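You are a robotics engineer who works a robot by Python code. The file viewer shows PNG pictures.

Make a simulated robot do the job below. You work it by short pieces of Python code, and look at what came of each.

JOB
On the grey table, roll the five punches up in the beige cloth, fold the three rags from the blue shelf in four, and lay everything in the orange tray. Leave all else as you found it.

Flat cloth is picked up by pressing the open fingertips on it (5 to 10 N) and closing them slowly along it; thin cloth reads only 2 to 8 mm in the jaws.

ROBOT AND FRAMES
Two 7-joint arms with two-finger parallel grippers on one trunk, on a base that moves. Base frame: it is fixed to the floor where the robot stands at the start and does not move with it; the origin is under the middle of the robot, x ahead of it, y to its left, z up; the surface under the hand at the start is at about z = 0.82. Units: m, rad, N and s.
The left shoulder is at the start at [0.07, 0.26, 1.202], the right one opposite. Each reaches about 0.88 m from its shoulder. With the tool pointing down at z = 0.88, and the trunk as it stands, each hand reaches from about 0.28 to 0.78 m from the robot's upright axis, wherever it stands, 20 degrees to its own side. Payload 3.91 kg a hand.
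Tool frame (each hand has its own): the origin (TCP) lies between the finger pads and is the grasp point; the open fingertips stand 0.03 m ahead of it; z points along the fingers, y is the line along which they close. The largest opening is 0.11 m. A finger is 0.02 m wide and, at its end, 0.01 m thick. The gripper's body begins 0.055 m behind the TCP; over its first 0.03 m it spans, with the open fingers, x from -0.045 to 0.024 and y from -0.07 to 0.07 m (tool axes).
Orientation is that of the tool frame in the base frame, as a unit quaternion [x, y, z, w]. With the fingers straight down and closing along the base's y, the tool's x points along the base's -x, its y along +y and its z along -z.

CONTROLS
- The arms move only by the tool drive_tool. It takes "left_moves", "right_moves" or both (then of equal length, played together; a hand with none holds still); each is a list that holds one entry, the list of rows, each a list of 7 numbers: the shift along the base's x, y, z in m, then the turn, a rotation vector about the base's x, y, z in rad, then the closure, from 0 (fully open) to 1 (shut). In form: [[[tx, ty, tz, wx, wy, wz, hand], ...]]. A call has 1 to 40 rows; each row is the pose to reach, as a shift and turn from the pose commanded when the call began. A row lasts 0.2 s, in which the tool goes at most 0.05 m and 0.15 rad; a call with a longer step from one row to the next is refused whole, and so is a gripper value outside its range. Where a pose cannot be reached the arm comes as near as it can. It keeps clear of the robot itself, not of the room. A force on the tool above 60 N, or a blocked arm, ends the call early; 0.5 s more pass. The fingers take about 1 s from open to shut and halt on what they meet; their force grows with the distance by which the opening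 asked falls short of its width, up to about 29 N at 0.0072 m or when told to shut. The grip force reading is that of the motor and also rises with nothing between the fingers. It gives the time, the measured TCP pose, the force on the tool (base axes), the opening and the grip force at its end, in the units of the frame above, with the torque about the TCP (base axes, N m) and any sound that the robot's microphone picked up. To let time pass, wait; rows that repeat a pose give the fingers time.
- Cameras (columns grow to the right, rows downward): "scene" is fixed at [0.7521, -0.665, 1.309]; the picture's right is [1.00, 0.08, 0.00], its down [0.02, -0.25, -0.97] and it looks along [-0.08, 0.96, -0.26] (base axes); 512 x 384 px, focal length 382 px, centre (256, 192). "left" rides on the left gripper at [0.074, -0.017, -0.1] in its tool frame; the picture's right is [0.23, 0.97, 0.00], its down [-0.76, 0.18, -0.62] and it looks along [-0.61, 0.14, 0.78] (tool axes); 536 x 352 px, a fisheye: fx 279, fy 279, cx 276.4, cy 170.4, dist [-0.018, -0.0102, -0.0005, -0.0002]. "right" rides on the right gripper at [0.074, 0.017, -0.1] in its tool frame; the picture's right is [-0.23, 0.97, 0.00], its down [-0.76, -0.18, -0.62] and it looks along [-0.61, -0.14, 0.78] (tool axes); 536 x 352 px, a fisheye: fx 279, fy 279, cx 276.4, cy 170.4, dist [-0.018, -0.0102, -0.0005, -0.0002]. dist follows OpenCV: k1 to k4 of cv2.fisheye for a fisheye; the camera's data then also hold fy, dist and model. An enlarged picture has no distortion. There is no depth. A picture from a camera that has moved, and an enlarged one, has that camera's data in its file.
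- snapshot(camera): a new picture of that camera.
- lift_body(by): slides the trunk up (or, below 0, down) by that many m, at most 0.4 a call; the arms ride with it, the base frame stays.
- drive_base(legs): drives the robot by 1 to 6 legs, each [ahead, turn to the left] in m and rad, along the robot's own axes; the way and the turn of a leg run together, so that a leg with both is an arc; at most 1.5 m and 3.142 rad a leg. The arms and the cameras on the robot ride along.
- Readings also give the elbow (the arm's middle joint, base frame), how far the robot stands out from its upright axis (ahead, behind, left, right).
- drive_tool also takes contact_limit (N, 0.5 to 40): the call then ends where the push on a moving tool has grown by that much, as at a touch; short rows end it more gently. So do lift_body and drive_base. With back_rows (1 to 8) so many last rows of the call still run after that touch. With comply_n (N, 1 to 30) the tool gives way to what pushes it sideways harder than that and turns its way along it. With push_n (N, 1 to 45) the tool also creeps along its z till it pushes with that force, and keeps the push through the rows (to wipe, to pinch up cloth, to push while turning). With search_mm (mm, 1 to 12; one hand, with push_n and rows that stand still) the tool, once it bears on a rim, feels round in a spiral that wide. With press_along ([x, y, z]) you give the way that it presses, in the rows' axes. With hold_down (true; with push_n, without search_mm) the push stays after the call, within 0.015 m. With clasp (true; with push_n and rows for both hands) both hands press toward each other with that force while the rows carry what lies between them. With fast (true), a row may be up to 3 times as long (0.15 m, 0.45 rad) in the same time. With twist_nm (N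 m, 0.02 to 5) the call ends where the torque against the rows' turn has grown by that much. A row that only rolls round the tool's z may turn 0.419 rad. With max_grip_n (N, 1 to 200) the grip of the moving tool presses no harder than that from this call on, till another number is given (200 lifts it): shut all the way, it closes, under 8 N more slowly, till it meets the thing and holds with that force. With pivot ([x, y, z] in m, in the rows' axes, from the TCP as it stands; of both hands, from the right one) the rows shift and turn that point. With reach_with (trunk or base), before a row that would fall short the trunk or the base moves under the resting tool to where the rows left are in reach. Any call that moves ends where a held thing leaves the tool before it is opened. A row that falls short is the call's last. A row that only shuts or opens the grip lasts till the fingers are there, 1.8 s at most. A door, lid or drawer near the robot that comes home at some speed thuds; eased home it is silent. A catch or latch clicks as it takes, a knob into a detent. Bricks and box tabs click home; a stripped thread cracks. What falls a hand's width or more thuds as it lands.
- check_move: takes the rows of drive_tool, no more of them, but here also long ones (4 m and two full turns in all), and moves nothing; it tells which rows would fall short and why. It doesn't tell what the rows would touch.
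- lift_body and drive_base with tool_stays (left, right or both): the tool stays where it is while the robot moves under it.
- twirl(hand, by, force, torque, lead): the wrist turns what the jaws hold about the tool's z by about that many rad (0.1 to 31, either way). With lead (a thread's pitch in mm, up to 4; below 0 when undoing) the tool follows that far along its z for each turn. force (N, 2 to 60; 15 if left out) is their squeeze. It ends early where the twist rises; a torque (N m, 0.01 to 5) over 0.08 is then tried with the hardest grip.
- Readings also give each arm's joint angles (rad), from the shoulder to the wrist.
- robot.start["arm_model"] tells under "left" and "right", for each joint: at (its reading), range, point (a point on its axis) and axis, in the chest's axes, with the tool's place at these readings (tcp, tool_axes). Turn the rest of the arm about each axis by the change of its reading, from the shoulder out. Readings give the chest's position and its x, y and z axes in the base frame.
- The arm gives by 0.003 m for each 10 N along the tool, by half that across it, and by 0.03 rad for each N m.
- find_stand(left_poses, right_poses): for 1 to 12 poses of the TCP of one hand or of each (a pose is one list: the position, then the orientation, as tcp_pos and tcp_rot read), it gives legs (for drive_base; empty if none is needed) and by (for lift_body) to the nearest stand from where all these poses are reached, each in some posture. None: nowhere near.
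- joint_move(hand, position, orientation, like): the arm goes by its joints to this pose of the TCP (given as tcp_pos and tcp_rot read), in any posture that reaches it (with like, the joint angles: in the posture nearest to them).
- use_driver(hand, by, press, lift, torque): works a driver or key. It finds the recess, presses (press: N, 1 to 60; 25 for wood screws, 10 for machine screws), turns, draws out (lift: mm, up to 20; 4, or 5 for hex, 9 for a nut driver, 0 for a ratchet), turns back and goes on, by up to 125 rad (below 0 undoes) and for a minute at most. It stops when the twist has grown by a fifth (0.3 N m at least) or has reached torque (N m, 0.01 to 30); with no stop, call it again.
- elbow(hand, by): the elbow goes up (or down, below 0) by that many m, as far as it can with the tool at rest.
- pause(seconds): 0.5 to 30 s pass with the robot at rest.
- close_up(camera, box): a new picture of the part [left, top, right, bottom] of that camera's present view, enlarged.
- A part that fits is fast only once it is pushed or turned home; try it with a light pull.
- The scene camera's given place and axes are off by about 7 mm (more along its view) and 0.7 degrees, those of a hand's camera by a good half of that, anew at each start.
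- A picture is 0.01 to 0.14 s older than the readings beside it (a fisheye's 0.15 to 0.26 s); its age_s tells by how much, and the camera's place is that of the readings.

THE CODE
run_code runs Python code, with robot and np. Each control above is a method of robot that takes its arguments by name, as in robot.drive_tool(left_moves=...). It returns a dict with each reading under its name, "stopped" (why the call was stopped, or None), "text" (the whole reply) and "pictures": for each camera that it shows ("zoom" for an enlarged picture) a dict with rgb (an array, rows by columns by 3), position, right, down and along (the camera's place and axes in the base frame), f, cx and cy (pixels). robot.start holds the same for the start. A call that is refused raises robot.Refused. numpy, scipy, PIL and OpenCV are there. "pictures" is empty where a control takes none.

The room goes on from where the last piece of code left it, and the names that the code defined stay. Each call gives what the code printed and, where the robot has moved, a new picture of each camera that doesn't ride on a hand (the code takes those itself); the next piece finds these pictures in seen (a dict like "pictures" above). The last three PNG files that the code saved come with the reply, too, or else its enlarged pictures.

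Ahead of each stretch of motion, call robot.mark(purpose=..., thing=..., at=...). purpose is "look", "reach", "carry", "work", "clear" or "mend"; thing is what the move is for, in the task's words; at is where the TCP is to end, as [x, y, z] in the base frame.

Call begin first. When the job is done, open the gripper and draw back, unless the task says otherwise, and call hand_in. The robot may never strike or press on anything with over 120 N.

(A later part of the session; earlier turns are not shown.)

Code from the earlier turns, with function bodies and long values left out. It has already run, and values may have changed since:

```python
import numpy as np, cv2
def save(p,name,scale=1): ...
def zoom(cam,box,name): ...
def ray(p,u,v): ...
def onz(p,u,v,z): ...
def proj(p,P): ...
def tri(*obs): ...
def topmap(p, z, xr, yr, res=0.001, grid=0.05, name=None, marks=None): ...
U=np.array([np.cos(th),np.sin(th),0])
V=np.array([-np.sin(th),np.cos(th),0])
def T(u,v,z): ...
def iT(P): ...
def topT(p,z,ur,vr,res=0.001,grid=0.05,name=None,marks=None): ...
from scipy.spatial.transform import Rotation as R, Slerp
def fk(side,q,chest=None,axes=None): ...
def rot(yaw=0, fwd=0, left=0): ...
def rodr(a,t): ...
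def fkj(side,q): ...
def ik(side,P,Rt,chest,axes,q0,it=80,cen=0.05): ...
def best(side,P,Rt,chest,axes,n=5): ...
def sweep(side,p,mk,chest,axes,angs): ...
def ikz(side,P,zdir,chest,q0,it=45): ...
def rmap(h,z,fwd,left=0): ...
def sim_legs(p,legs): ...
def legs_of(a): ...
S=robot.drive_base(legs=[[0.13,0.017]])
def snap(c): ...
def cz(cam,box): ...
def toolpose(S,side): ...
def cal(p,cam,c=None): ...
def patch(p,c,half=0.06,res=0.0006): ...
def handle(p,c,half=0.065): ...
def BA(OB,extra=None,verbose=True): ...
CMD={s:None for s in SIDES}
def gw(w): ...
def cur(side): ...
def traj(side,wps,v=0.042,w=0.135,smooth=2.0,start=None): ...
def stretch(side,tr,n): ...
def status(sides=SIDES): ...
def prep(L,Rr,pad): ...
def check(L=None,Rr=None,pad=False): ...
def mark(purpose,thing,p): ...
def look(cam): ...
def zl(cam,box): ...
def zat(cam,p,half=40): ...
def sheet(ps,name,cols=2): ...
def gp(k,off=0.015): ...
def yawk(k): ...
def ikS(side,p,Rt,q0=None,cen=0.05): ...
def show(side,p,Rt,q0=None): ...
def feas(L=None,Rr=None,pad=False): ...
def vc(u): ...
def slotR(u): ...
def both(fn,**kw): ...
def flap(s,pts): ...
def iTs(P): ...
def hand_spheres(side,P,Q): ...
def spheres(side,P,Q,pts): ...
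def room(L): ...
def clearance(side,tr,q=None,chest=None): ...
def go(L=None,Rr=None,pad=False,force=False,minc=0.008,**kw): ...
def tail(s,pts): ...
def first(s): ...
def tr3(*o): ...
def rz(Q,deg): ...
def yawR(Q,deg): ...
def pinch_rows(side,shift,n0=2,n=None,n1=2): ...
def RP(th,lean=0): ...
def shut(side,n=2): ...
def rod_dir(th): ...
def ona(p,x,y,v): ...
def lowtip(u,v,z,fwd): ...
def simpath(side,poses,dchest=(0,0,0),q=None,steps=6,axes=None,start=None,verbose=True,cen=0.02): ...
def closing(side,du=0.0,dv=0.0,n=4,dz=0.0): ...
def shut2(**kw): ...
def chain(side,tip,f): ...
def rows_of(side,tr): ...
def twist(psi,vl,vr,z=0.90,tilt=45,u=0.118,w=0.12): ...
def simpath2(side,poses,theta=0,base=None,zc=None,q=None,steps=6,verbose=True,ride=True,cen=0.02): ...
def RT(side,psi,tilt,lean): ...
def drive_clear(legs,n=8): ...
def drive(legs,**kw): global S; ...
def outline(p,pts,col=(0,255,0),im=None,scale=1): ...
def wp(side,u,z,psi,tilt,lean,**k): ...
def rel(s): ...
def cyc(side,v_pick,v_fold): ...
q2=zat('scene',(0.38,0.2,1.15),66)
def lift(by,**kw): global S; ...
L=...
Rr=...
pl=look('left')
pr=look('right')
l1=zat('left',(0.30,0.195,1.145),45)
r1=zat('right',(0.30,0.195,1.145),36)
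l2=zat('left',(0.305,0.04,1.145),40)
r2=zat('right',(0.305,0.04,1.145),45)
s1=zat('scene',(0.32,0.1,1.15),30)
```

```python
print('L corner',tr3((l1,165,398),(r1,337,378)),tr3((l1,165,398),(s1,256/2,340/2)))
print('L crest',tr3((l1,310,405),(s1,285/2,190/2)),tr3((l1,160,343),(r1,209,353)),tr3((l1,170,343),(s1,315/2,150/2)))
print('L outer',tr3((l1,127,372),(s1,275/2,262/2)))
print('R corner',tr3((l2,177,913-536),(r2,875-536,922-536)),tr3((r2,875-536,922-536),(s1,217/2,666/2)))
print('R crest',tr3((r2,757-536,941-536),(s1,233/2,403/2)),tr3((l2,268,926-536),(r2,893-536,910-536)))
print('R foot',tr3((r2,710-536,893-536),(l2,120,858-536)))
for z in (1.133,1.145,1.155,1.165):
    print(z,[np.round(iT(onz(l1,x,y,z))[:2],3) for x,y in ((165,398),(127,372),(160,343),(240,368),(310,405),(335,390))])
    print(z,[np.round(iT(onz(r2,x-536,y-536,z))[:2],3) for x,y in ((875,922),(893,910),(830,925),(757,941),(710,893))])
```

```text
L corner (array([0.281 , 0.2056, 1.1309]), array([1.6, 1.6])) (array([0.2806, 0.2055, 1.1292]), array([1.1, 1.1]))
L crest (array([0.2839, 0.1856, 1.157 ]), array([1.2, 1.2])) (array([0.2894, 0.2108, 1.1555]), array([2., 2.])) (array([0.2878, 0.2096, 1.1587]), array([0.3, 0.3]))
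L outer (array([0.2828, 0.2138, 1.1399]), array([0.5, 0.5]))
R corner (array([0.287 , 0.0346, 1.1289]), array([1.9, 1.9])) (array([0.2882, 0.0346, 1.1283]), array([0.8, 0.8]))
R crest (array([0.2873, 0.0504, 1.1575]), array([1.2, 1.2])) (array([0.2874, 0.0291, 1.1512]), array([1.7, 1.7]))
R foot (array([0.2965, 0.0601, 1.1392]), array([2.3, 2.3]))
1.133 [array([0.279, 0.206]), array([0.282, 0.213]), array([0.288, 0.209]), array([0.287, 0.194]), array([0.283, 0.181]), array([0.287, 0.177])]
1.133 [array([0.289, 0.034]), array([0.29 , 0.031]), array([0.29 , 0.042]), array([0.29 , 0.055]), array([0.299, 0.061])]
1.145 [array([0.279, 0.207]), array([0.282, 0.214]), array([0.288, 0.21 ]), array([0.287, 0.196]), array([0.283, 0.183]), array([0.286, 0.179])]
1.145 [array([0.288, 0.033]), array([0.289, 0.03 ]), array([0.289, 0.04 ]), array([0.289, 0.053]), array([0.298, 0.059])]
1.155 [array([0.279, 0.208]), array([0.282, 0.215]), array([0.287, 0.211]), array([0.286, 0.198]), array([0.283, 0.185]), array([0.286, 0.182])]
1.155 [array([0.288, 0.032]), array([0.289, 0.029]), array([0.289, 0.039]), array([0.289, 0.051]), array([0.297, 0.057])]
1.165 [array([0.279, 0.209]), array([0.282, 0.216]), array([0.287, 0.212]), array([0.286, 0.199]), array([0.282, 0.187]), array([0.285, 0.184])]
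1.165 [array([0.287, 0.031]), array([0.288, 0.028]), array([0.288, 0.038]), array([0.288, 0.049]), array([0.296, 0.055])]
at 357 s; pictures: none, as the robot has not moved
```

```python
def AZ(side,yaw,lean,az):
    sg=-1 if side=='left' else 1
    return yawR(rot(sg*yaw,lean),sg*az)
for name,y0,y1 in (('leg camUp',180,270),('leg camDown',0,90),('roof camOut',90,90)):
  for lean,az in ((78,0),(78,15),(65,10)):
    print(name,lean,az)
    for side,vp,vf in (('left',0.208,0.34),('right',0.032,0.10)):
        ps_=[]
        if y0!=180: ps_+=[((0.24,vp,1.22),AZ(side,90,50,az/2))]
        ps_+=[((0.26,vp,1.15),AZ(side,y0,lean,az)),((0.30,vp,1.143),AZ(side,y0,lean,az)),((0.25,vf,1.24),AZ(side,y1,50,0)),((0.06,vf,1.2),AZ(side,y1,10,0)),((0.0,vf,1.05),AZ(side,y1,0,0)),((0.2,vf,0.96),AZ(side,y1,25,0)),((0.06,vf,0.835),AZ(side,y1,40,10))]
        o,q=simpath2(side,ps_,0,None,None,verbose=False); print('  ',side,[(x[0],x[2],x[3]) for x in o])
```

```text
leg camUp 78 0
   left [(0.004, 0.0, 0.085), (0.0017, 0.02, 0.045), (0.0, 0.26, 0.061), (0.0, 0.3, 0.185), (0.0, 0.16, 0.183), (0.0, 0.33, 0.045), (0.0004, 0.0, 0.053)]
   right [(0.0041, 0.0, 0.085), (0.0016, 0.35, 0.045), (0.0, 0.24, 0.061), (0.0, 0.29, 0.185), (0.0, 0.16, 0.183), (0.0, 0.33, 0.045), (0.0, 0.0, 0.053)]
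leg camUp 78 15
   left [(0.0, 0.11, 0.067), (0.0, 0.57, 0.027), (0.0, 0.22, 0.055), (0.0, 0.29, 0.185), (0.0, 0.16, 0.183), (0.0, 0.33, 0.045), (0.0004, 0.0, 0.053)]
   right [(0.0, 0.27, 0.077), (0.0, 0.41, 0.04), (0.0, 0.19, 0.057), (0.0, 0.29, 0.185), (0.0, 0.16, 0.183), (0.0, 0.33, 0.045), (0.0, 0.0, 0.053)]
leg camUp 65 10
   left [(0.0, 0.23, 0.079), (0.0, 0.3, 0.043), (0.0, 0.24, 0.069), (0.0, 0.29, 0.185), (0.0, 0.16, 0.183), (0.0, 0.33, 0.045), (0.0004, 0.0, 0.053)]
   right [(0.0, 0.3, 0.085), (0.0, 0.46, 0.049), (0.0, 0.22, 0.069), (0.0, 0.29, 0.185), (0.0, 0.16, 0.183), (0.0, 0.33, 0.045), (0.0, 0.0, 0.053)]
leg camDown 78 0
   left [(0.0, 0.19, 0.155), (0.0325, 0.16, 0.085), (0.0, 0.37, 0.045), (0.0414, 0.0, 0.061), (0.169, 0.0, 0.088), (0.1558, 0.0, 0.151), (0.1016, 0.0, 0.045), (0.0, 0.29, 0.053)]
   right [(0.0, 0.21, 0.155), (0.0045, 0.28, 0.085), (0.0, 0.42, 0.045), (0.0001, 0.21, 0.061), (0.0, 0.29, 0.185), (0.0, 0.16, 0.183), (0.0, 0.33, 0.045), (0.0, 0.0, 0.053)]
leg camDown 78 15
   left [(0.0, 0.24, 0.152), (0.0, 0.25, 0.067), (0.0, 0.62, 0.027), (0.0, 0.19, 0.055), (0.0, 0.29, 0.185), (0.0, 0.16, 0.183), (0.0, 0.32, 0.045), (0.0004, 0.0, 0.053)]
   right [(0.0, 0.26, 0.152), (0.0, 0.27, 0.077), (0.0, 0.41, 0.04), (0.0, 0.18, 0.057), (0.0, 0.29, 0.185), (0.0, 0.16, 0.183), (0.0, 0.33, 0.045), (0.0, 0.0, 0.053)]
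leg camDown 65 10
   left [(0.0, 0.22, 0.153), (0.0164, 0.0, 0.079), (0.0129, 0.07, 0.043), (0.0, 0.22, 0.069), (0.0, 0.29, 0.185), (0.0, 0.16, 0.183), (0.0, 0.32, 0.045), (0.0004, 0.0, 0.053)]
   right [(0.0, 0.25, 0.153), (0.0, 0.3, 0.085), (0.0, 0.46, 0.049), (0.0, 0.21, 0.069), (0.0, 0.29, 0.185), (0.0, 0.16, 0.183), (0.0, 0.33, 0.045), (0.0, 0.0, 0.053)]
roof camOut 78 0
   left [(0.0, 0.19, 0.155), (0.004, 0.0, 0.086), (0.0017, 0.0, 0.045), (0.0, 0.25, 0.059), (0.0, 0.29, 0.185), (0.0, 0.16, 0.183), (0.0, 0.32, 0.045), (0.0004, 0.0, 0.053)]
   right [(0.0, 0.21, 0.155), (0.0041, 0.0, 0.086), (0.0016, 0.35, 0.045), (0.0, 0.23, 0.059), (0.0, 0.29, 0.185), (0.0, 0.16, 0.183), (0.0, 0.33, 0.045), (0.0, 0.0, 0.053)]
roof camOut 78 15
   left [(0.0, 0.24, 0.152), (0.0, 0.1, 0.078), (0.0, 0.58, 0.038), (0.0, 0.21, 0.053), (0.0, 0.29, 0.185), (0.0, 0.16, 0.183), (0.0, 0.32, 0.045), (0.0004, 0.0, 0.053)]
   right [(0.0, 0.26, 0.152), (0.0, 0.27, 0.079), (0.0, 0.41, 0.039), (0.0, 0.19, 0.053), (0.0, 0.29, 0.185), (0.0, 0.16, 0.183), (0.0, 0.33, 0.045), (0.0, 0.0, 0.053)]
roof camOut 65 10
   left [(0.0, 0.22, 0.153), (0.0, 0.22, 0.086), (0.0, 0.29, 0.047), (0.0, 0.23, 0.064), (0.0, 0.29, 0.185), (0.0, 0.16, 0.183), (0.0, 0.32, 0.045), (0.0004, 0.0, 0.053)]
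   right [(0.0, 0.25, 0.153), (0.0, 0.3, 0.086), (0.0, 0.46, 0.047), (0.0, 0.21, 0.064), (0.0, 0.29, 0.185), (0.0, 0.16, 0.183), (0.0, 0.33, 0.045), (0.0, 0.0, 0.053)]
at 357 s; pictures: none, as the robot has not moved
```

```python
def lowc(u,v,z,Q):
    # tip centre such that the lower corner of the fingertips' end is at (u,v,z)
    x=Q[:,0]*np.sign(Q[2,0]); return tuple(np.array([u,v,z])+0.01*np.array([x@U,x@V,x[2]]))
QL=AZ('left',180,68,12); QR=AZ('right',180,68,12)
gL=np.array(lowc(0.297,0.2105,1.1335,QL)); gR=np.array(lowc(0.305,0.0325,1.1335,QR))
hL=np.array([np.cos(np.radians(12)),-np.sin(np.radians(12)),0]); hR=hL*[1,-1,1]
mark('reach','grey rag',(0.275,0.122,1.154))
L=traj('left',[dict(tip=tuple(gL-0.036*hL+[0,0,0.02]),R=QL,g=gw(0.02)),dict(tip=tuple(gL-0.028*hL),v=0.015)],smooth=1.5)
Rr=traj('right',[dict(tip=tuple(gR-0.036*hR+[0,0,0.02]),R=QR,g=gw(0.018)),dict(tip=tuple(gR-0.028*hR),v=0.015)],smooth=1.5)
print(feas(L,Rr,True))
go(L,Rr,pad=True)
l1=zat('left',(0.285,0.205,1.145),60); r2=zat('right',(0.29,0.04,1.145),60); sheet([l1,r2],'a.png')
s1=zat('scene',(0.29,0.1,1.15),30); save(s1,'c.png',2)
```

```text
(True, 'every row is in reach')
  >> ["left joints allow a turn about the tool's z of: [1.571, -2.967]", "right joints allow a turn about the tool's z of: [3.84, -2.269]"]
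t 359.3 9 rows
left tcp [0.2467 0.2214 1.1536] tip [0.2739 0.2155 1.1422] z [ 0.9  -0.2  -0.38] F [-0.2  0.6  0.2] w 0.0195 gf 0.1 q [2.1, -0.08, -2.21, 1.93, -1.02, -0.88, 0.26] elb [0.04 0.43 1.45]
right tcp [0.2547 0.0217 1.1538] tip [0.2819 0.0275 1.1426] z [ 0.91  0.19 -0.37] F [0.6 0.7 0.8] w 0.0174 gf 0.0 q [1.94, 0.71, -2.11, 2.15, -0.48, -0.96, -0.76] elb [-0.01 -0.27  1.37]
at 359 s; pictures: scene, a.png, c.png
```

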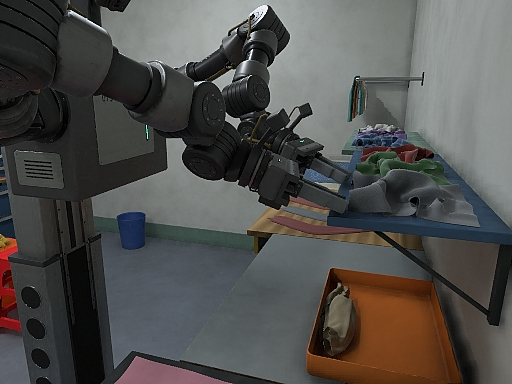

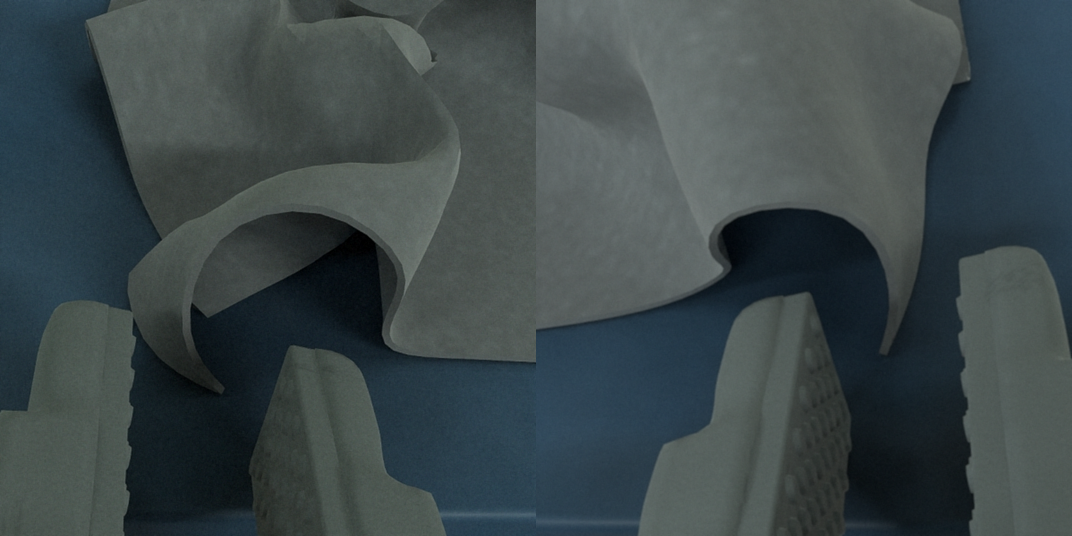

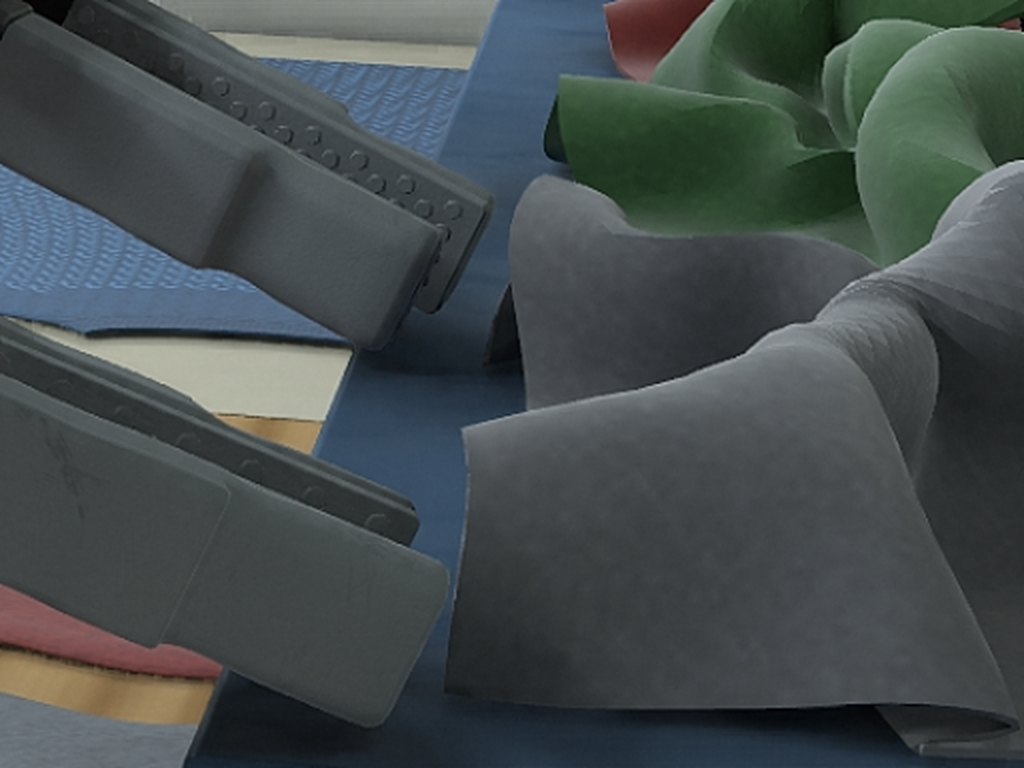

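```python
L=traj('left',[dict(tip=(gL[0],0.2135,gL[2]),v=0.012)],smooth=1)
Rr=traj('right',[dict(tip=tuple(gR),v=0.012)],smooth=1)
go(L,Rr,pad=True); shut2()
l1=zat('left',(0.295,0.205,1.145),60); r2=zat('right',(0.30,0.04,1.145),60); sheet([l1,r2],'a.png')
s1=zat('scene',(0.30,0.1,1.15),30); save(s1,'c.png',2)
```

```text
>> ["left joints allow a turn about the tool's z of: [3.316, -6.283]", "right joints allow a turn about the tool's z of: [4.189, -2.269]"]
t 360.8 4 rows
left tcp [0.273  0.2188 1.1544] tip [0.3002 0.213  1.1431] z [ 0.91 -0.19 -0.38] F [-0.6  0.7  0.5] w 0.0195 gf 0.0 q [2.06, -0.03, -2.2, 1.83, -0.92, -0.86, 0.08] elb [0.05 0.44 1.44]
right tcp [0.2811 0.0277 1.1541] tip [0.3084 0.0335 1.143 ] z [ 0.91  0.19 -0.37] F [0.3 0.4 1.2] w 0.0174 gf 0.0 q [1.92, 0.68, -2.09, 2.05, -0.44, -0.91, -0.81] elb [-0.   -0.26  1.36]
  >> ["left joints allow a turn about the tool's z of: [3.316, -6.283]", "right joints allow a turn about the tool's z of: [4.189, -2.269]"]
t 361.7 1 rows
left tcp [0.2731 0.2195 1.1542] tip [0.3003 0.2137 1.1429] z [ 0.91 -0.19 -0.38] F [-0.3  0.9  0.2] w 0.0019 gf 29.3 q [2.06, -0.03, -2.2, 1.84, -0.92, -0.86, 0.08] elb [0.05 0.44 1.44]
right tcp [0.2813 0.0273 1.1539] tip [0.3085 0.0332 1.1427] z [ 0.91  0.2  -0.37] F [0.1 0.5 1.1] w 0.0019 gf 28.9 q [1.92, 0.68, -2.09, 2.06, -0.44, -0.91, -0.81] elb [-0.   -0.26  1.36]
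at 362 s; pictures: scene, a.png, c.png
```

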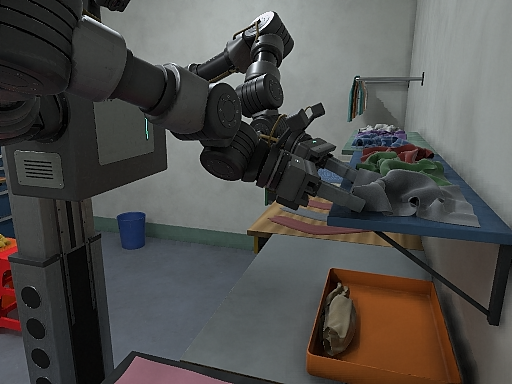

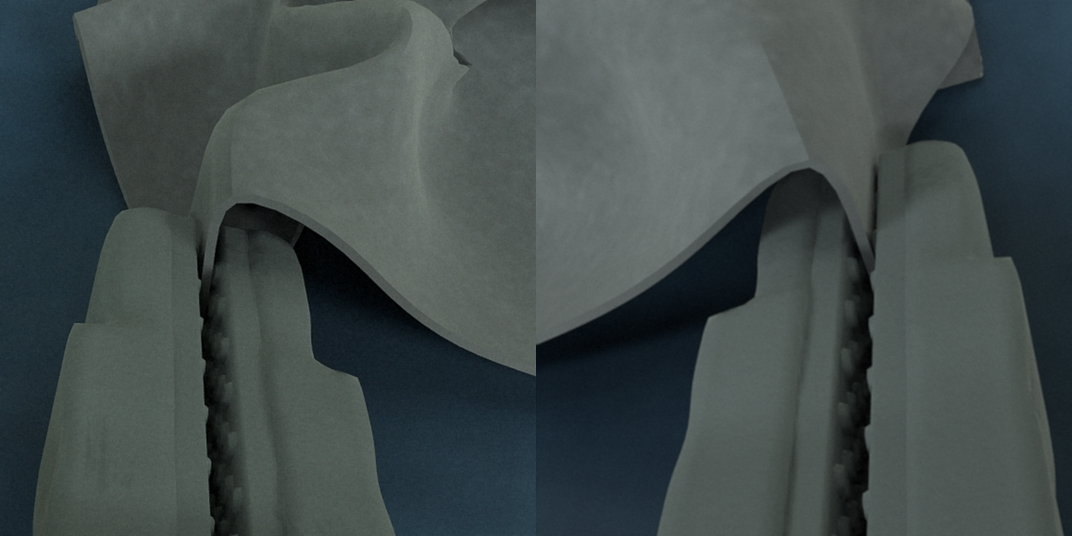

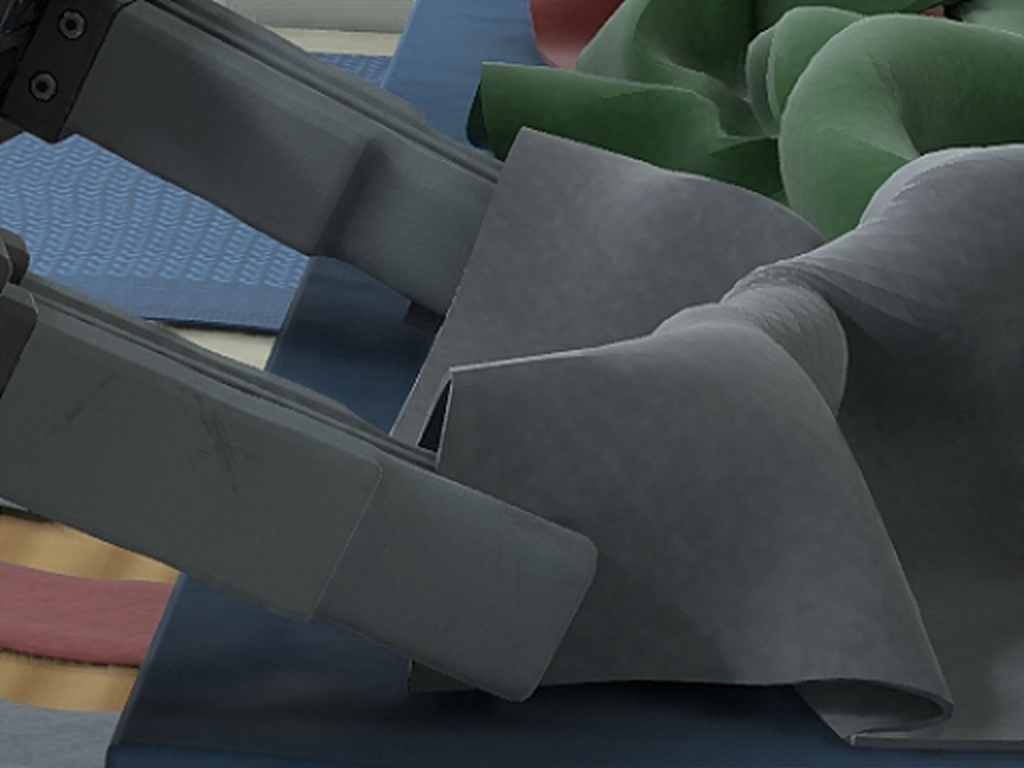

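```python
def H(side,u,vc,half,z,yaw,lean,az=0,tilt=0,**k):
    sg=1 if side=='left' else -1
    Q=R.from_rotvec(-V*np.radians(lean)).as_matrix()@rot(-sg*yaw,0,-sg*tilt)
    return dict(tip=(u,vc+sg*half,z),R=yawR(Q,-sg*az),**k)
mark('carry','grey rag',(0.08,0.18,1.17))
L,Rr=both(lambda s:[H(s,0.295,0.122,0.097,1.19,205,62,8),H(s,0.25,0.122,0.108,1.27,245,50,4),H(s,0.16,0.13,0.112,1.34,270,35),H(s,0.11,0.15,0.112,1.28,270,20),H(s,0.08,0.18,0.112,1.14,270,0)])
print(len(L),feas(L,Rr,True))
go(L,Rr,pad=True)
pl=look('left'); pr=look('right'); sheet([pl,pr],'a.png')
q2=zat('scene',(0.09,0.18,1.0),110); save(q2,'c.png',2)
```

```text
20 (True, 'every row is in reach')
  >> ["left joints allow a turn about the tool's z of: [1.745, -4.363]", "right joints allow a turn about the tool's z of: [4.538, -1.571]"]
t 366.5 20 rows
left tcp [0.0793 0.2921 1.1699] tip [0.0792 0.2919 1.1399] z [-0.   -0.01 -1.  ] F [ 0.1  0.4 -0.1] w 0.0019 gf 29.5 q [2.36, 0.13, -2.11, 1.97, -0.88, 0.57, -1.31] elb [-0.02  0.51  1.53]
right tcp [0.0796 0.0681 1.1707] tip [0.0796 0.0681 1.1407] z [ 0.  0. -1.] F [-0.5 -0.2  0.6] w 0.0019 gf 29.1 q [2.33, 0.35, -2.08, 2.07, -1.04, 0.52, -1.48] elb [-0.02 -0.14  1.52]
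at 369 s; pictures: scene, a.png, c.png
```

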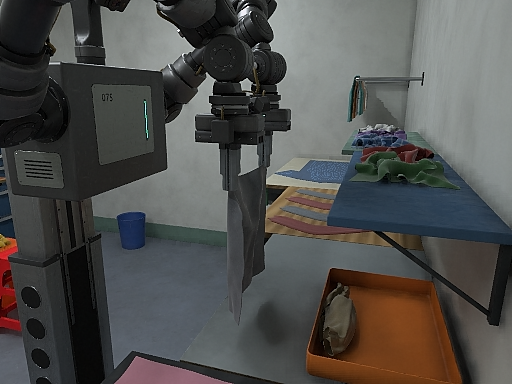

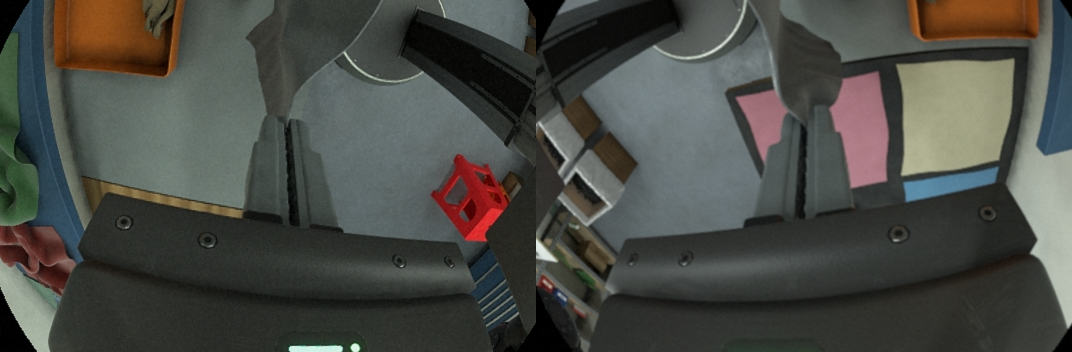

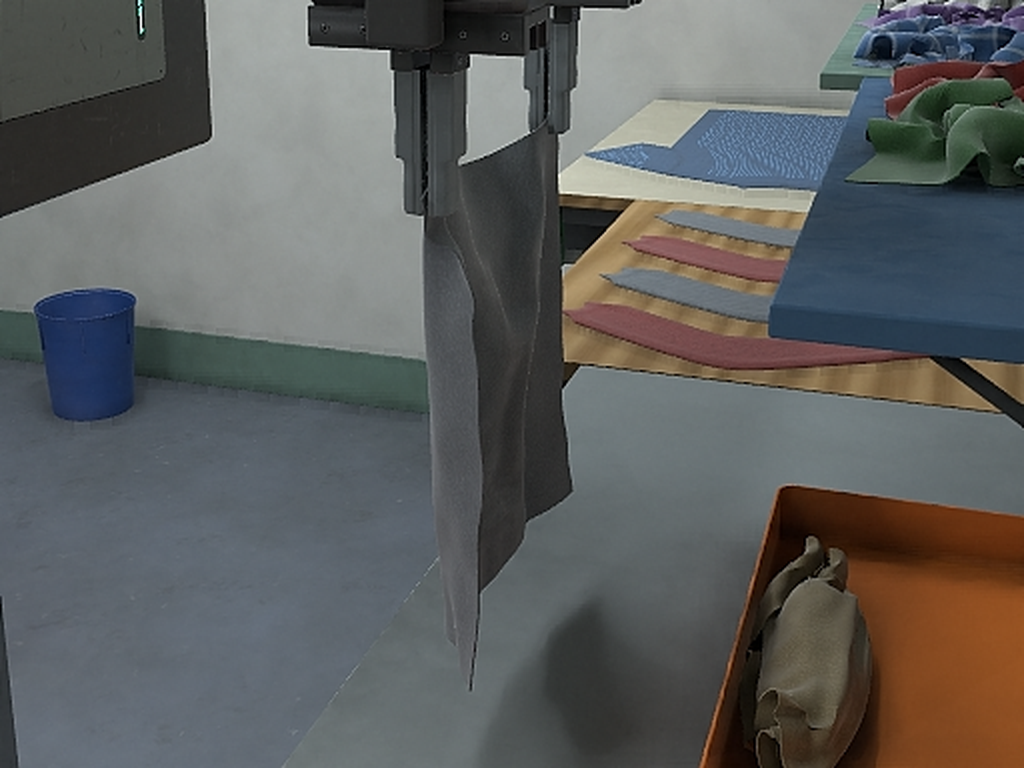

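```python
for v in (0.05,0.06): print('BR',ona(q2,471/2,690/2,v))
for v in (0.30,0.31): print('BL',ona(q2,571/2,490/2,v))
print('BL tri',tr3((q2,571/2,490/2),(pl,246,37)))
print('BR tri',tr3((q2,471/2,690/2),(pr,836-536,52)))
ql=zl('left',[200,0,400,170]); qr=zl('right',[170,0,370,170]); sheet([ql,qr],'a.png')
q3=zat('scene',(0.08,0.18,1.12),36); save(q3,'c.png',2)
```

```text
BR [0.1081 0.05   0.8756]
BR [0.1046 0.06   0.8684]
BL [0.0977 0.3    0.8758]
BL [0.0952 0.31   0.8708]
BL tri (array([0.1115, 0.294 , 0.8822]), array([12., 12.]))
BR tri (array([0.1093, 0.0359, 0.8852]), array([3.4, 3.4]))
at 371 s; pictures: a.png, c.png
```

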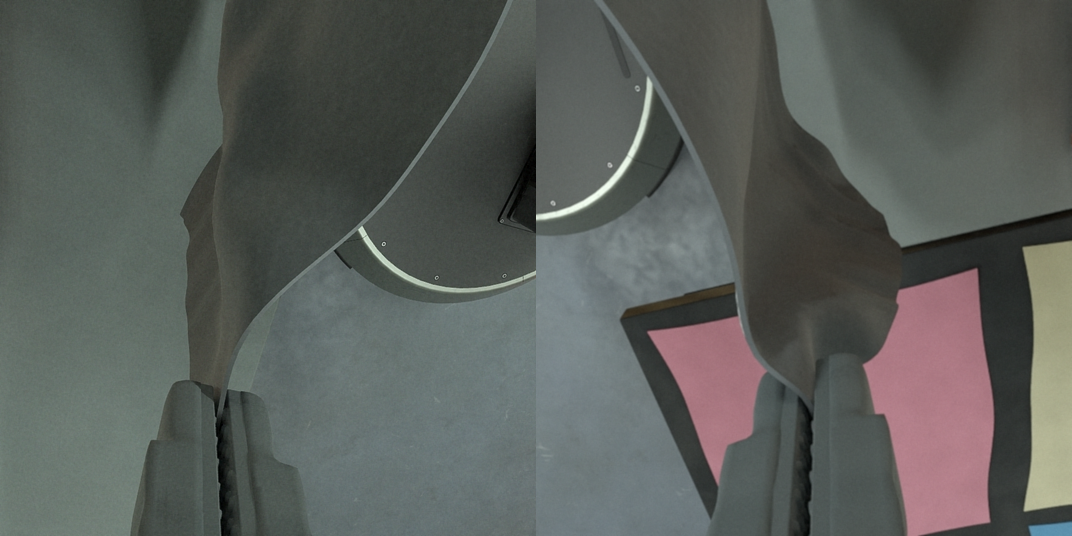

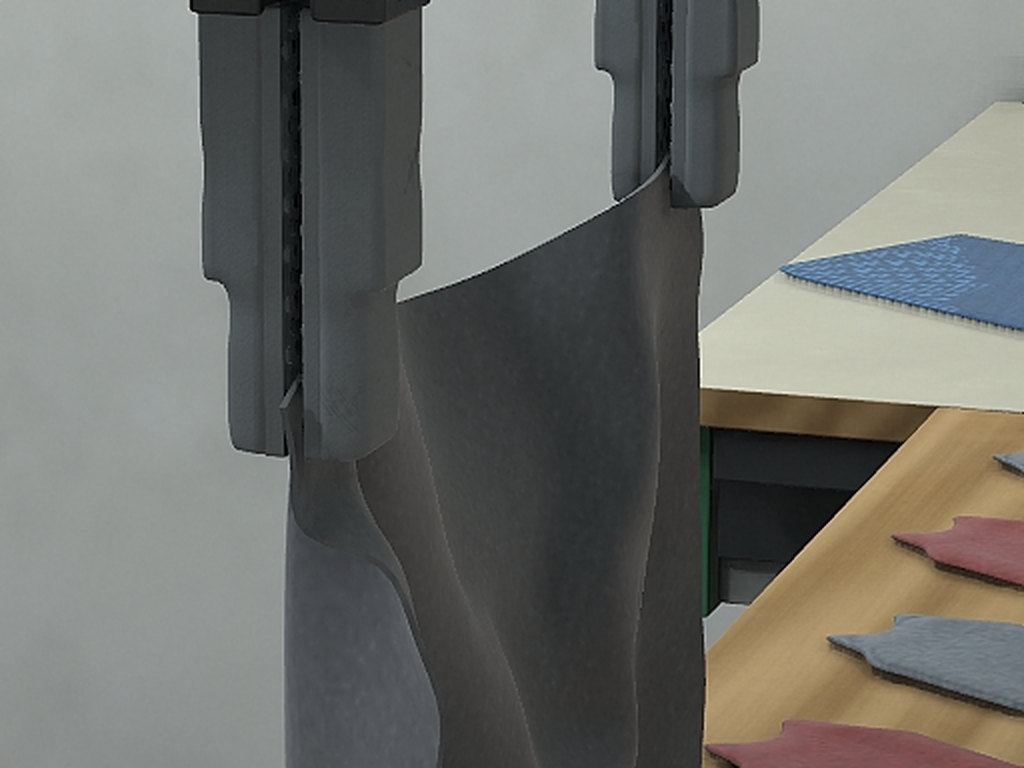

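```python
mark('work','grey rag',(0.21,0.18,0.98))
vc=0.18
L,Rr=both(lambda s:[H(s,0.015,vc,0.120,1.10,270,0,v=0.03),H(s,0.02,vc,0.120,1.075,270,0,v=0.02),H(s,0.08,vc,0.120,1.055,270,3,v=0.025),H(s,0.16,vc,0.120,1.0,270,14,v=0.025),H(s,0.215,vc,0.120,0.95,270,25,v=0.025)])
print(len(L),feas(L,Rr,True))
go(L,Rr,pad=True)
pl=look('left'); pr=look('right'); sheet([pl,pr],'a.png')
a=topT(pl,0.822,(-0.02,0.24),(0.14,0.40),res=0.0005,grid=0.02); b=topT(pr,0.822,(-0.02,0.24),(-0.04,0.22),res=0.0005,grid=0.02); sheet([a,b],'b.png')
q2=zat('scene',(0.12,0.18,0.88),75); save(q2,'c.png',2)
```

```text
15 (True, 'every row is in reach')
  >> ["left joints allow a turn about the tool's z of: [1.571, -4.538]", "right joints allow a turn about the tool's z of: [4.712, -1.396]"]
t 374.6 15 rows
left tcp [0.2032 0.2996 0.9769] tip [0.2157 0.2998 0.9496] z [ 0.42  0.01 -0.91] F [-0.2  0.6 -0.4] w 0.0019 gf 28.7 q [1.85, 0.07, -2.22, 1.76, -0.95, -0.27, -1.48] elb [0.07 0.48 1.36]
right tcp [0.2028 0.0605 0.977 ] tip [0.2154 0.0606 0.9498] z [ 0.42  0.   -0.91] F [-0.4  0.   0.9] w 0.0019 gf 28.7 q [1.81, 0.33, -2.16, 1.87, -0.98, -0.36, -1.66] elb [ 0.06 -0.14  1.35]
at 375 s; pictures: scene, a.png, b.png, c.png
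```

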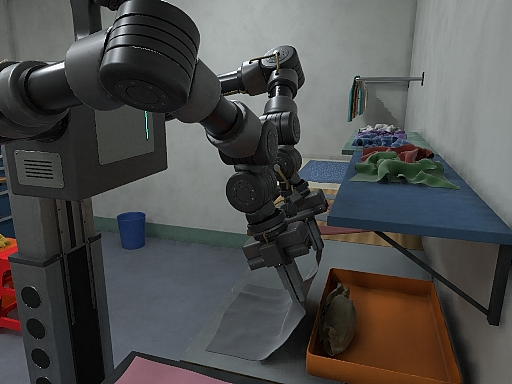

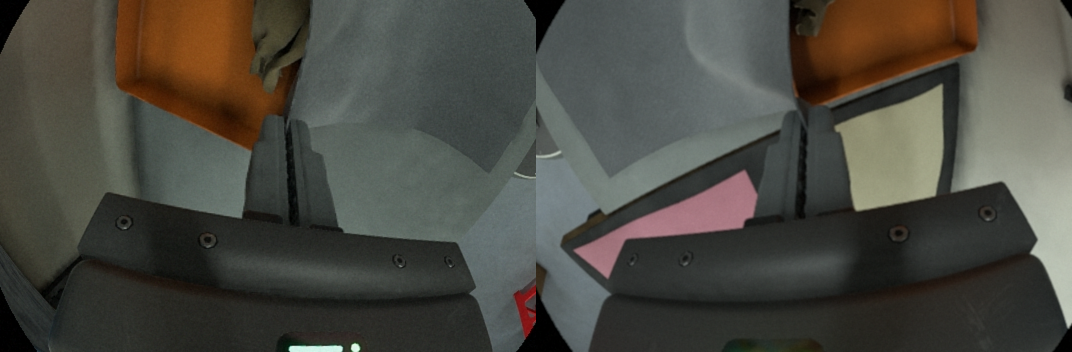

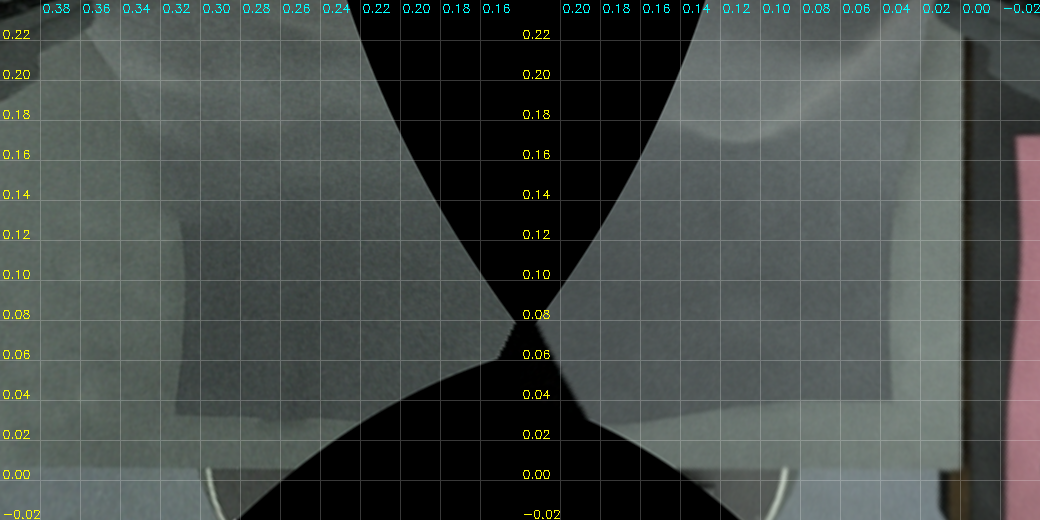

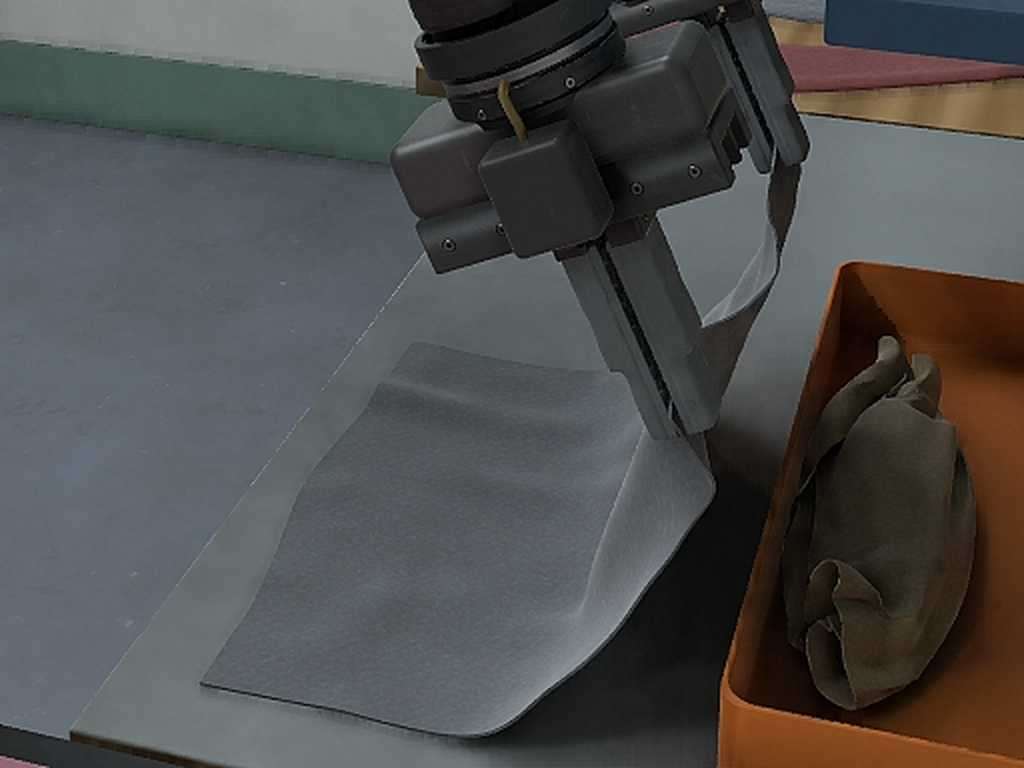

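```python
vc=0.175
def foldback(s,ue,vc,half,lean=30):
    return [H(s,0.185,vc,half-0.002,0.935,270,24,v=0.022),H(s,0.125,vc,half,0.90,270,25,v=0.022),H(s,ue+0.022,vc,half,0.858,270,lean-2,v=0.02),H(s,ue,vc,half,0.834,270,lean,v=0.012)]
for lean in (35,30,25,20):
    L,Rr=both(lambda s:foldback(s,0.044 if s=='left' else 0.052,vc,0.123,lean),smooth=1.5)
    ok,txt=feas(L,Rr,True); print(lean,ok,txt[:150])
    if ok: break
mark('work','grey rag',(0.035,0.175,0.86))
go(L,Rr,pad=True)
pl=look('left'); pr=look('right'); sheet([pl,pr],'a.png')
q2=zat('scene',(0.11,0.16,0.84),60); save(q2,'c.png',2)
```

```text
35 True every row is in reach
  >> ["left joints allow a turn about the tool's z of: [2.443, -3.316]", "right joints allow a turn about the tool's z of: [3.491, -2.443]"]
t 377.7 13 rows
left tcp [0.0266 0.2974 0.8593] tip [0.0438 0.2973 0.8348] z [ 0.57 -0.   -0.82] F [-0.2  0.3  0.2] w 0.0019 gf 29.5 q [1.52, -0.34, -2.48, 2.12, -1.4, -0.85, -0.45] elb [0.05 0.34 1.23]
right tcp [0.0346 0.0525 0.8583] tip [0.0518 0.0524 0.8337] z [ 0.57 -0.   -0.82] F [-0.2  0.1  1.4] w 0.0019 gf 28.7 q [1.5, -0.08, -2.56, 2.24, -1.37, -1.06, -0.57] elb [0.07 0.01 1.22]
at 378 s; pictures: scene, a.png, c.png
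```

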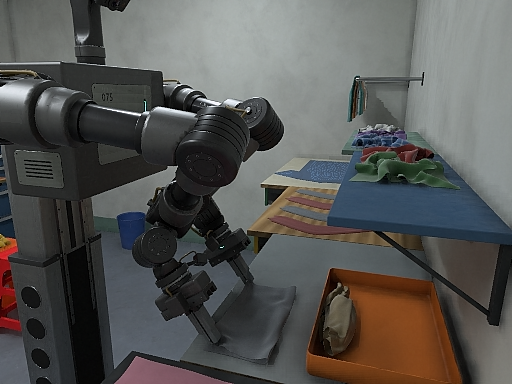

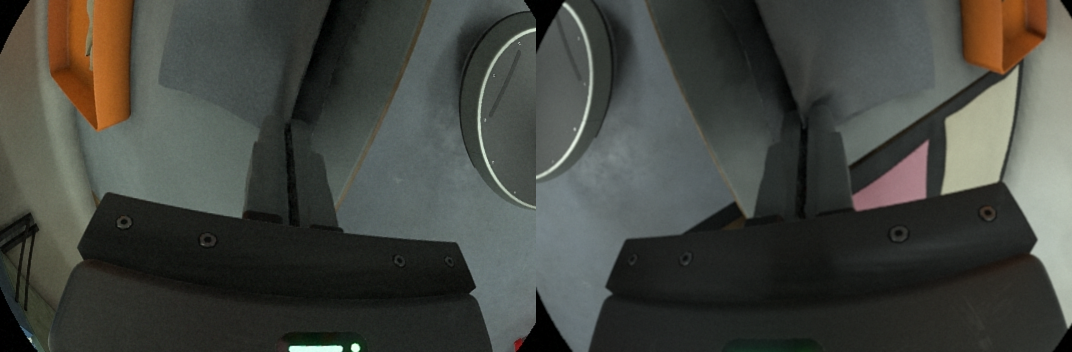

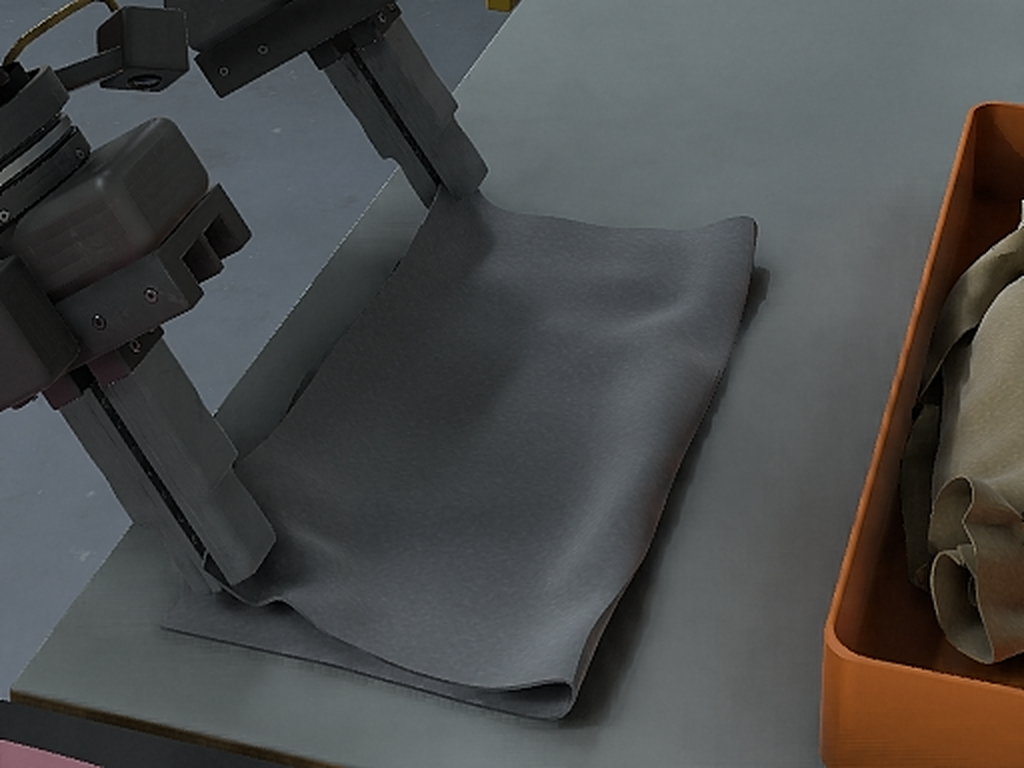

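```python
mark('reach','grey rag',(0.108,0.30,0.91))
def letgo(s,ue,vc,half,lean):
    return [H(s,ue-0.002,vc,half,0.838,270,lean,g=gw(0.016),n=2),H(s,ue-0.03,vc,half,0.858,270,lean,v=0.018)]
L=traj('left',letgo('left',0.044,0.175,0.123,35)+[dict(tip=(0.03,0.36,0.95),R=rot(-260,20)),dict(tip=(0.12,0.44,1.13),R=rot(-215,20)),dict(tip=(0.20,0.45,1.23),R=rot(-190,26)),dict(tip=(0.27,0.45,1.25),R=rot(-180,30),g=gw(0.03))],smooth=1.5)
Rr=traj('right',letgo('right',0.052,0.175,0.123,35)+[dict(tip=(0.04,0.08,0.895),R=rot(270,18),n=4),dict(tip=(0.108,0.30,0.885),R=rot(270,0),g=gw(0.036),v=0.025)],smooth=1.5)
print(len(L),len(Rr),feas(L,Rr,True))
go(L,Rr,pad=True)
pl=look('left'); pr=look('right'); sheet([pl,pr],'a.png')
b=topT(pr,0.824,(0.0,0.22),(0.12,0.36),res=0.0004,grid=0.02,name='b.png')
q2=zat('scene',(0.11,0.16,0.84),60); save(q2,'c.png',2)
```

```text
20 19 (False, 'right hand would fall short: row 4, 5 (row 4: joint 3, 5 at its end (1 is at the shoulder); short by 0.015 m and 0.0 rad; the last pose is in reach with the trunk moved by 0.05 m; with reach_with the robot looks for a place from which the rows are in reach)')
Traceback (most recent call last):
  File "code153", line 7, in <module>
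    go(L,Rr,pad=True)
    ~~^^^^^^^^^^^^^^^
  File "code34", line 38, in go
    if not ok and not force: raise RuntimeError('not moved: '+txt)
                             ^^^^^^^^^^^^^^^^^^^^^^^^^^^^^^^^^^^^^
RuntimeError: not moved: right hand would fall short: row 4, 5 (row 4: joint 3, 5 at its end (1 is at the shoulder); short by 0.015 m and 0.0 rad; the last pose is in reach with the trunk moved by 0.05 m; with reach_with the robot looks for a place from which the rows are in reach)
at 378 s; pictures: scene
```

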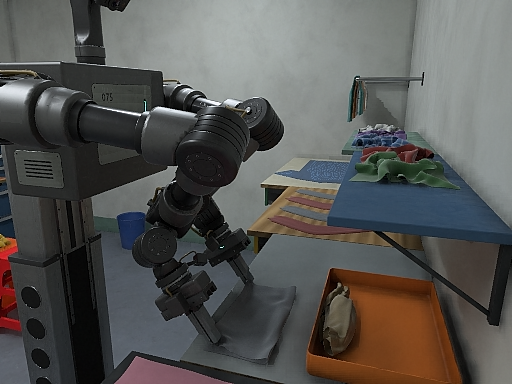

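```python
def letgo(s,ue,vc,half,lean):
    return [H(s,ue-0.002,vc,half,0.838,270,lean-2,g=gw(0.016),n=2),H(s,ue-0.03,vc,half,0.856,270,lean-13,v=0.018)]
L=traj('left',letgo('left',0.044,0.175,0.123,35)+[dict(tip=(0.03,0.36,0.95),R=rot(-260,12)),dict(tip=(0.12,0.44,1.13),R=rot(-215,18)),dict(tip=(0.20,0.45,1.23),R=rot(-190,26)),dict(tip=(0.27,0.45,1.25),R=rot(-180,30),g=gw(0.03))],smooth=1.5)
Rr=traj('right',letgo('right',0.052,0.175,0.123,35)+[dict(tip=(0.04,0.08,0.895),R=rot(270,10),n=4),dict(tip=(0.108,0.30,0.885),R=rot(270,0),g=gw(0.036),v=0.025)],smooth=1.5)
print(len(L),len(Rr),feas(L,Rr,True))
go(L,Rr,pad=True)
pl=look('left'); pr=look('right'); sheet([pl,pr],'a.png')
b=topT(pr,0.824,(0.0,0.22),(0.12,0.36),res=0.0004,grid=0.02,name='b.png')
q2=zat('scene',(0.11,0.16,0.84),60); save(q2,'c.png',2)
```

```text
19 19 (True, 'every row is in reach')
  >> ["left joints allow a turn about the tool's z of: [2.793, -3.316]", "right joints allow a turn about the tool's z of: [4.712, -1.745]"]
t 382.7 19 rows
left tcp [0.2549 0.4512 1.2762] tip [0.27   0.4512 1.2502] z [ 0.5  -0.   -0.87] F [-0.3  0.4 -0.2] w 0.0307 gf 0.1 q [2.35, 0.47, -2.07, 1.69, -1.17, 0.18, -0.36] elb [-0.04  0.63  1.51]
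right tcp [0.1079 0.2993 0.915 ] tip [0.108  0.2993 0.885 ] z [ 0.  0. -1.] F [-0.4 -0.4  0.7] w 0.0359 gf 0.1 q [1.62, -0.27, -2.04, 1.33, -1.11, 0.15, -1.52] elb [0.06 0.09 1.28]
at 383 s; pictures: scene, a.png, b.png, c.png
```

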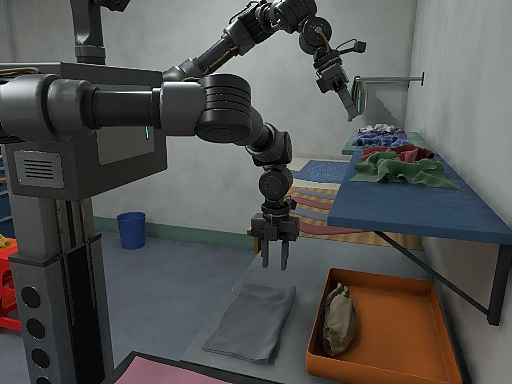

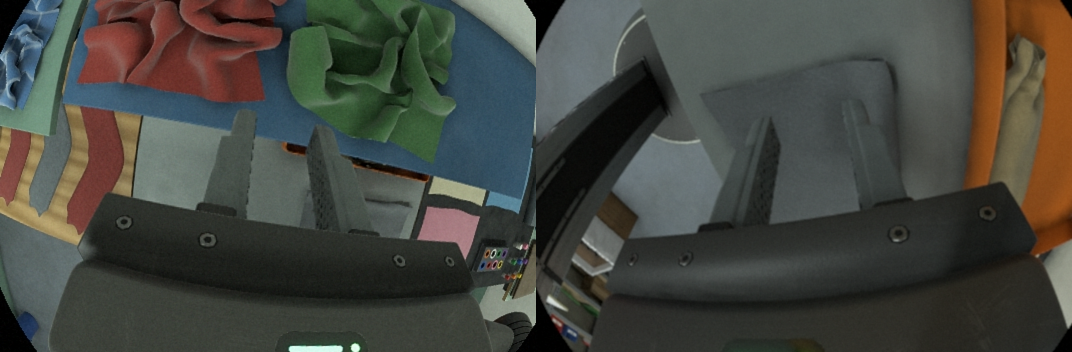

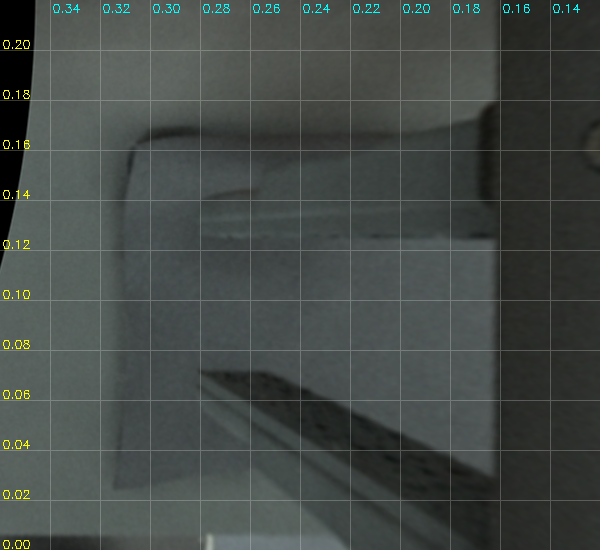

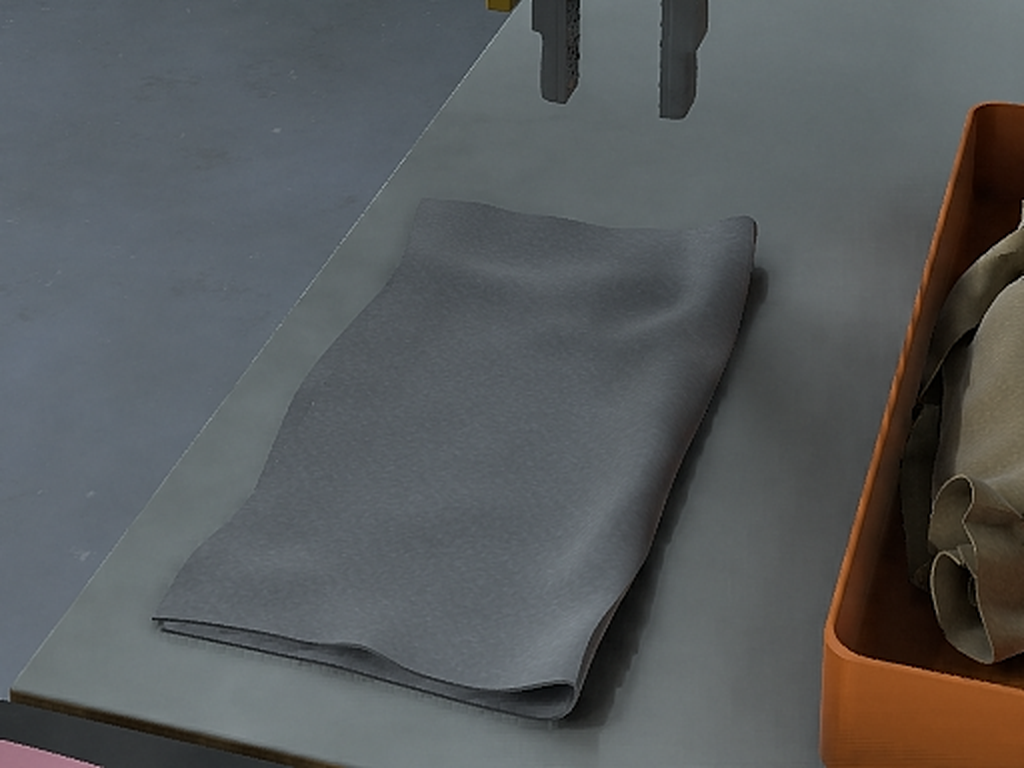

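```python
mark('reach','grey rag',(0.098,0.301,0.856))
Rr=traj('right',[dict(tip=(0.098,0.301,0.85)),dict(tip=(0.098,0.301,0.8265),v=0.012)],smooth=1)
go(None,Rr)
go(None,pinch_rows('right',(0,0),n=5),push_n=7)
qr=zat('right',(0.098,0.30,0.83),88); save(qr,'a.png',1.5)
q2=zat('scene',(0.11,0.22,0.84),50); save(q2,'c.png',2)
```

```text
>> ["right joints allow a turn about the tool's z of: [4.712, -1.571]"]
t 383.8 4 rows
right tcp [0.0979 0.3012 0.8566] tip [0.098  0.3012 0.8266] z [ 0.  0. -1.] F [-0.5 -0.3  0.6] w 0.0359 gf 0.1 q [1.5, -0.3, -2.11, 1.26, -1.06, 0.09, -1.54] elb [0.05 0.1  1.24]
  off right [ 0.      0.0003 -0.0033] 0.003
  >> ["right joints allow a turn about the tool's z of: [4.712, -1.571]"]
t 387.2 9 rows
right tcp [0.0979 0.3015 0.8533] tip [0.098  0.3015 0.8233] z [ 0.  0. -1.] F [-0.7 -0.9  6.9] w 0.0023 gf 29.2 q [1.5, -0.3, -2.12, 1.25, -1.05, 0.09, -1.55] elb [0.05 0.1  1.23]
at 387 s; pictures: scene, a.png, c.png
```

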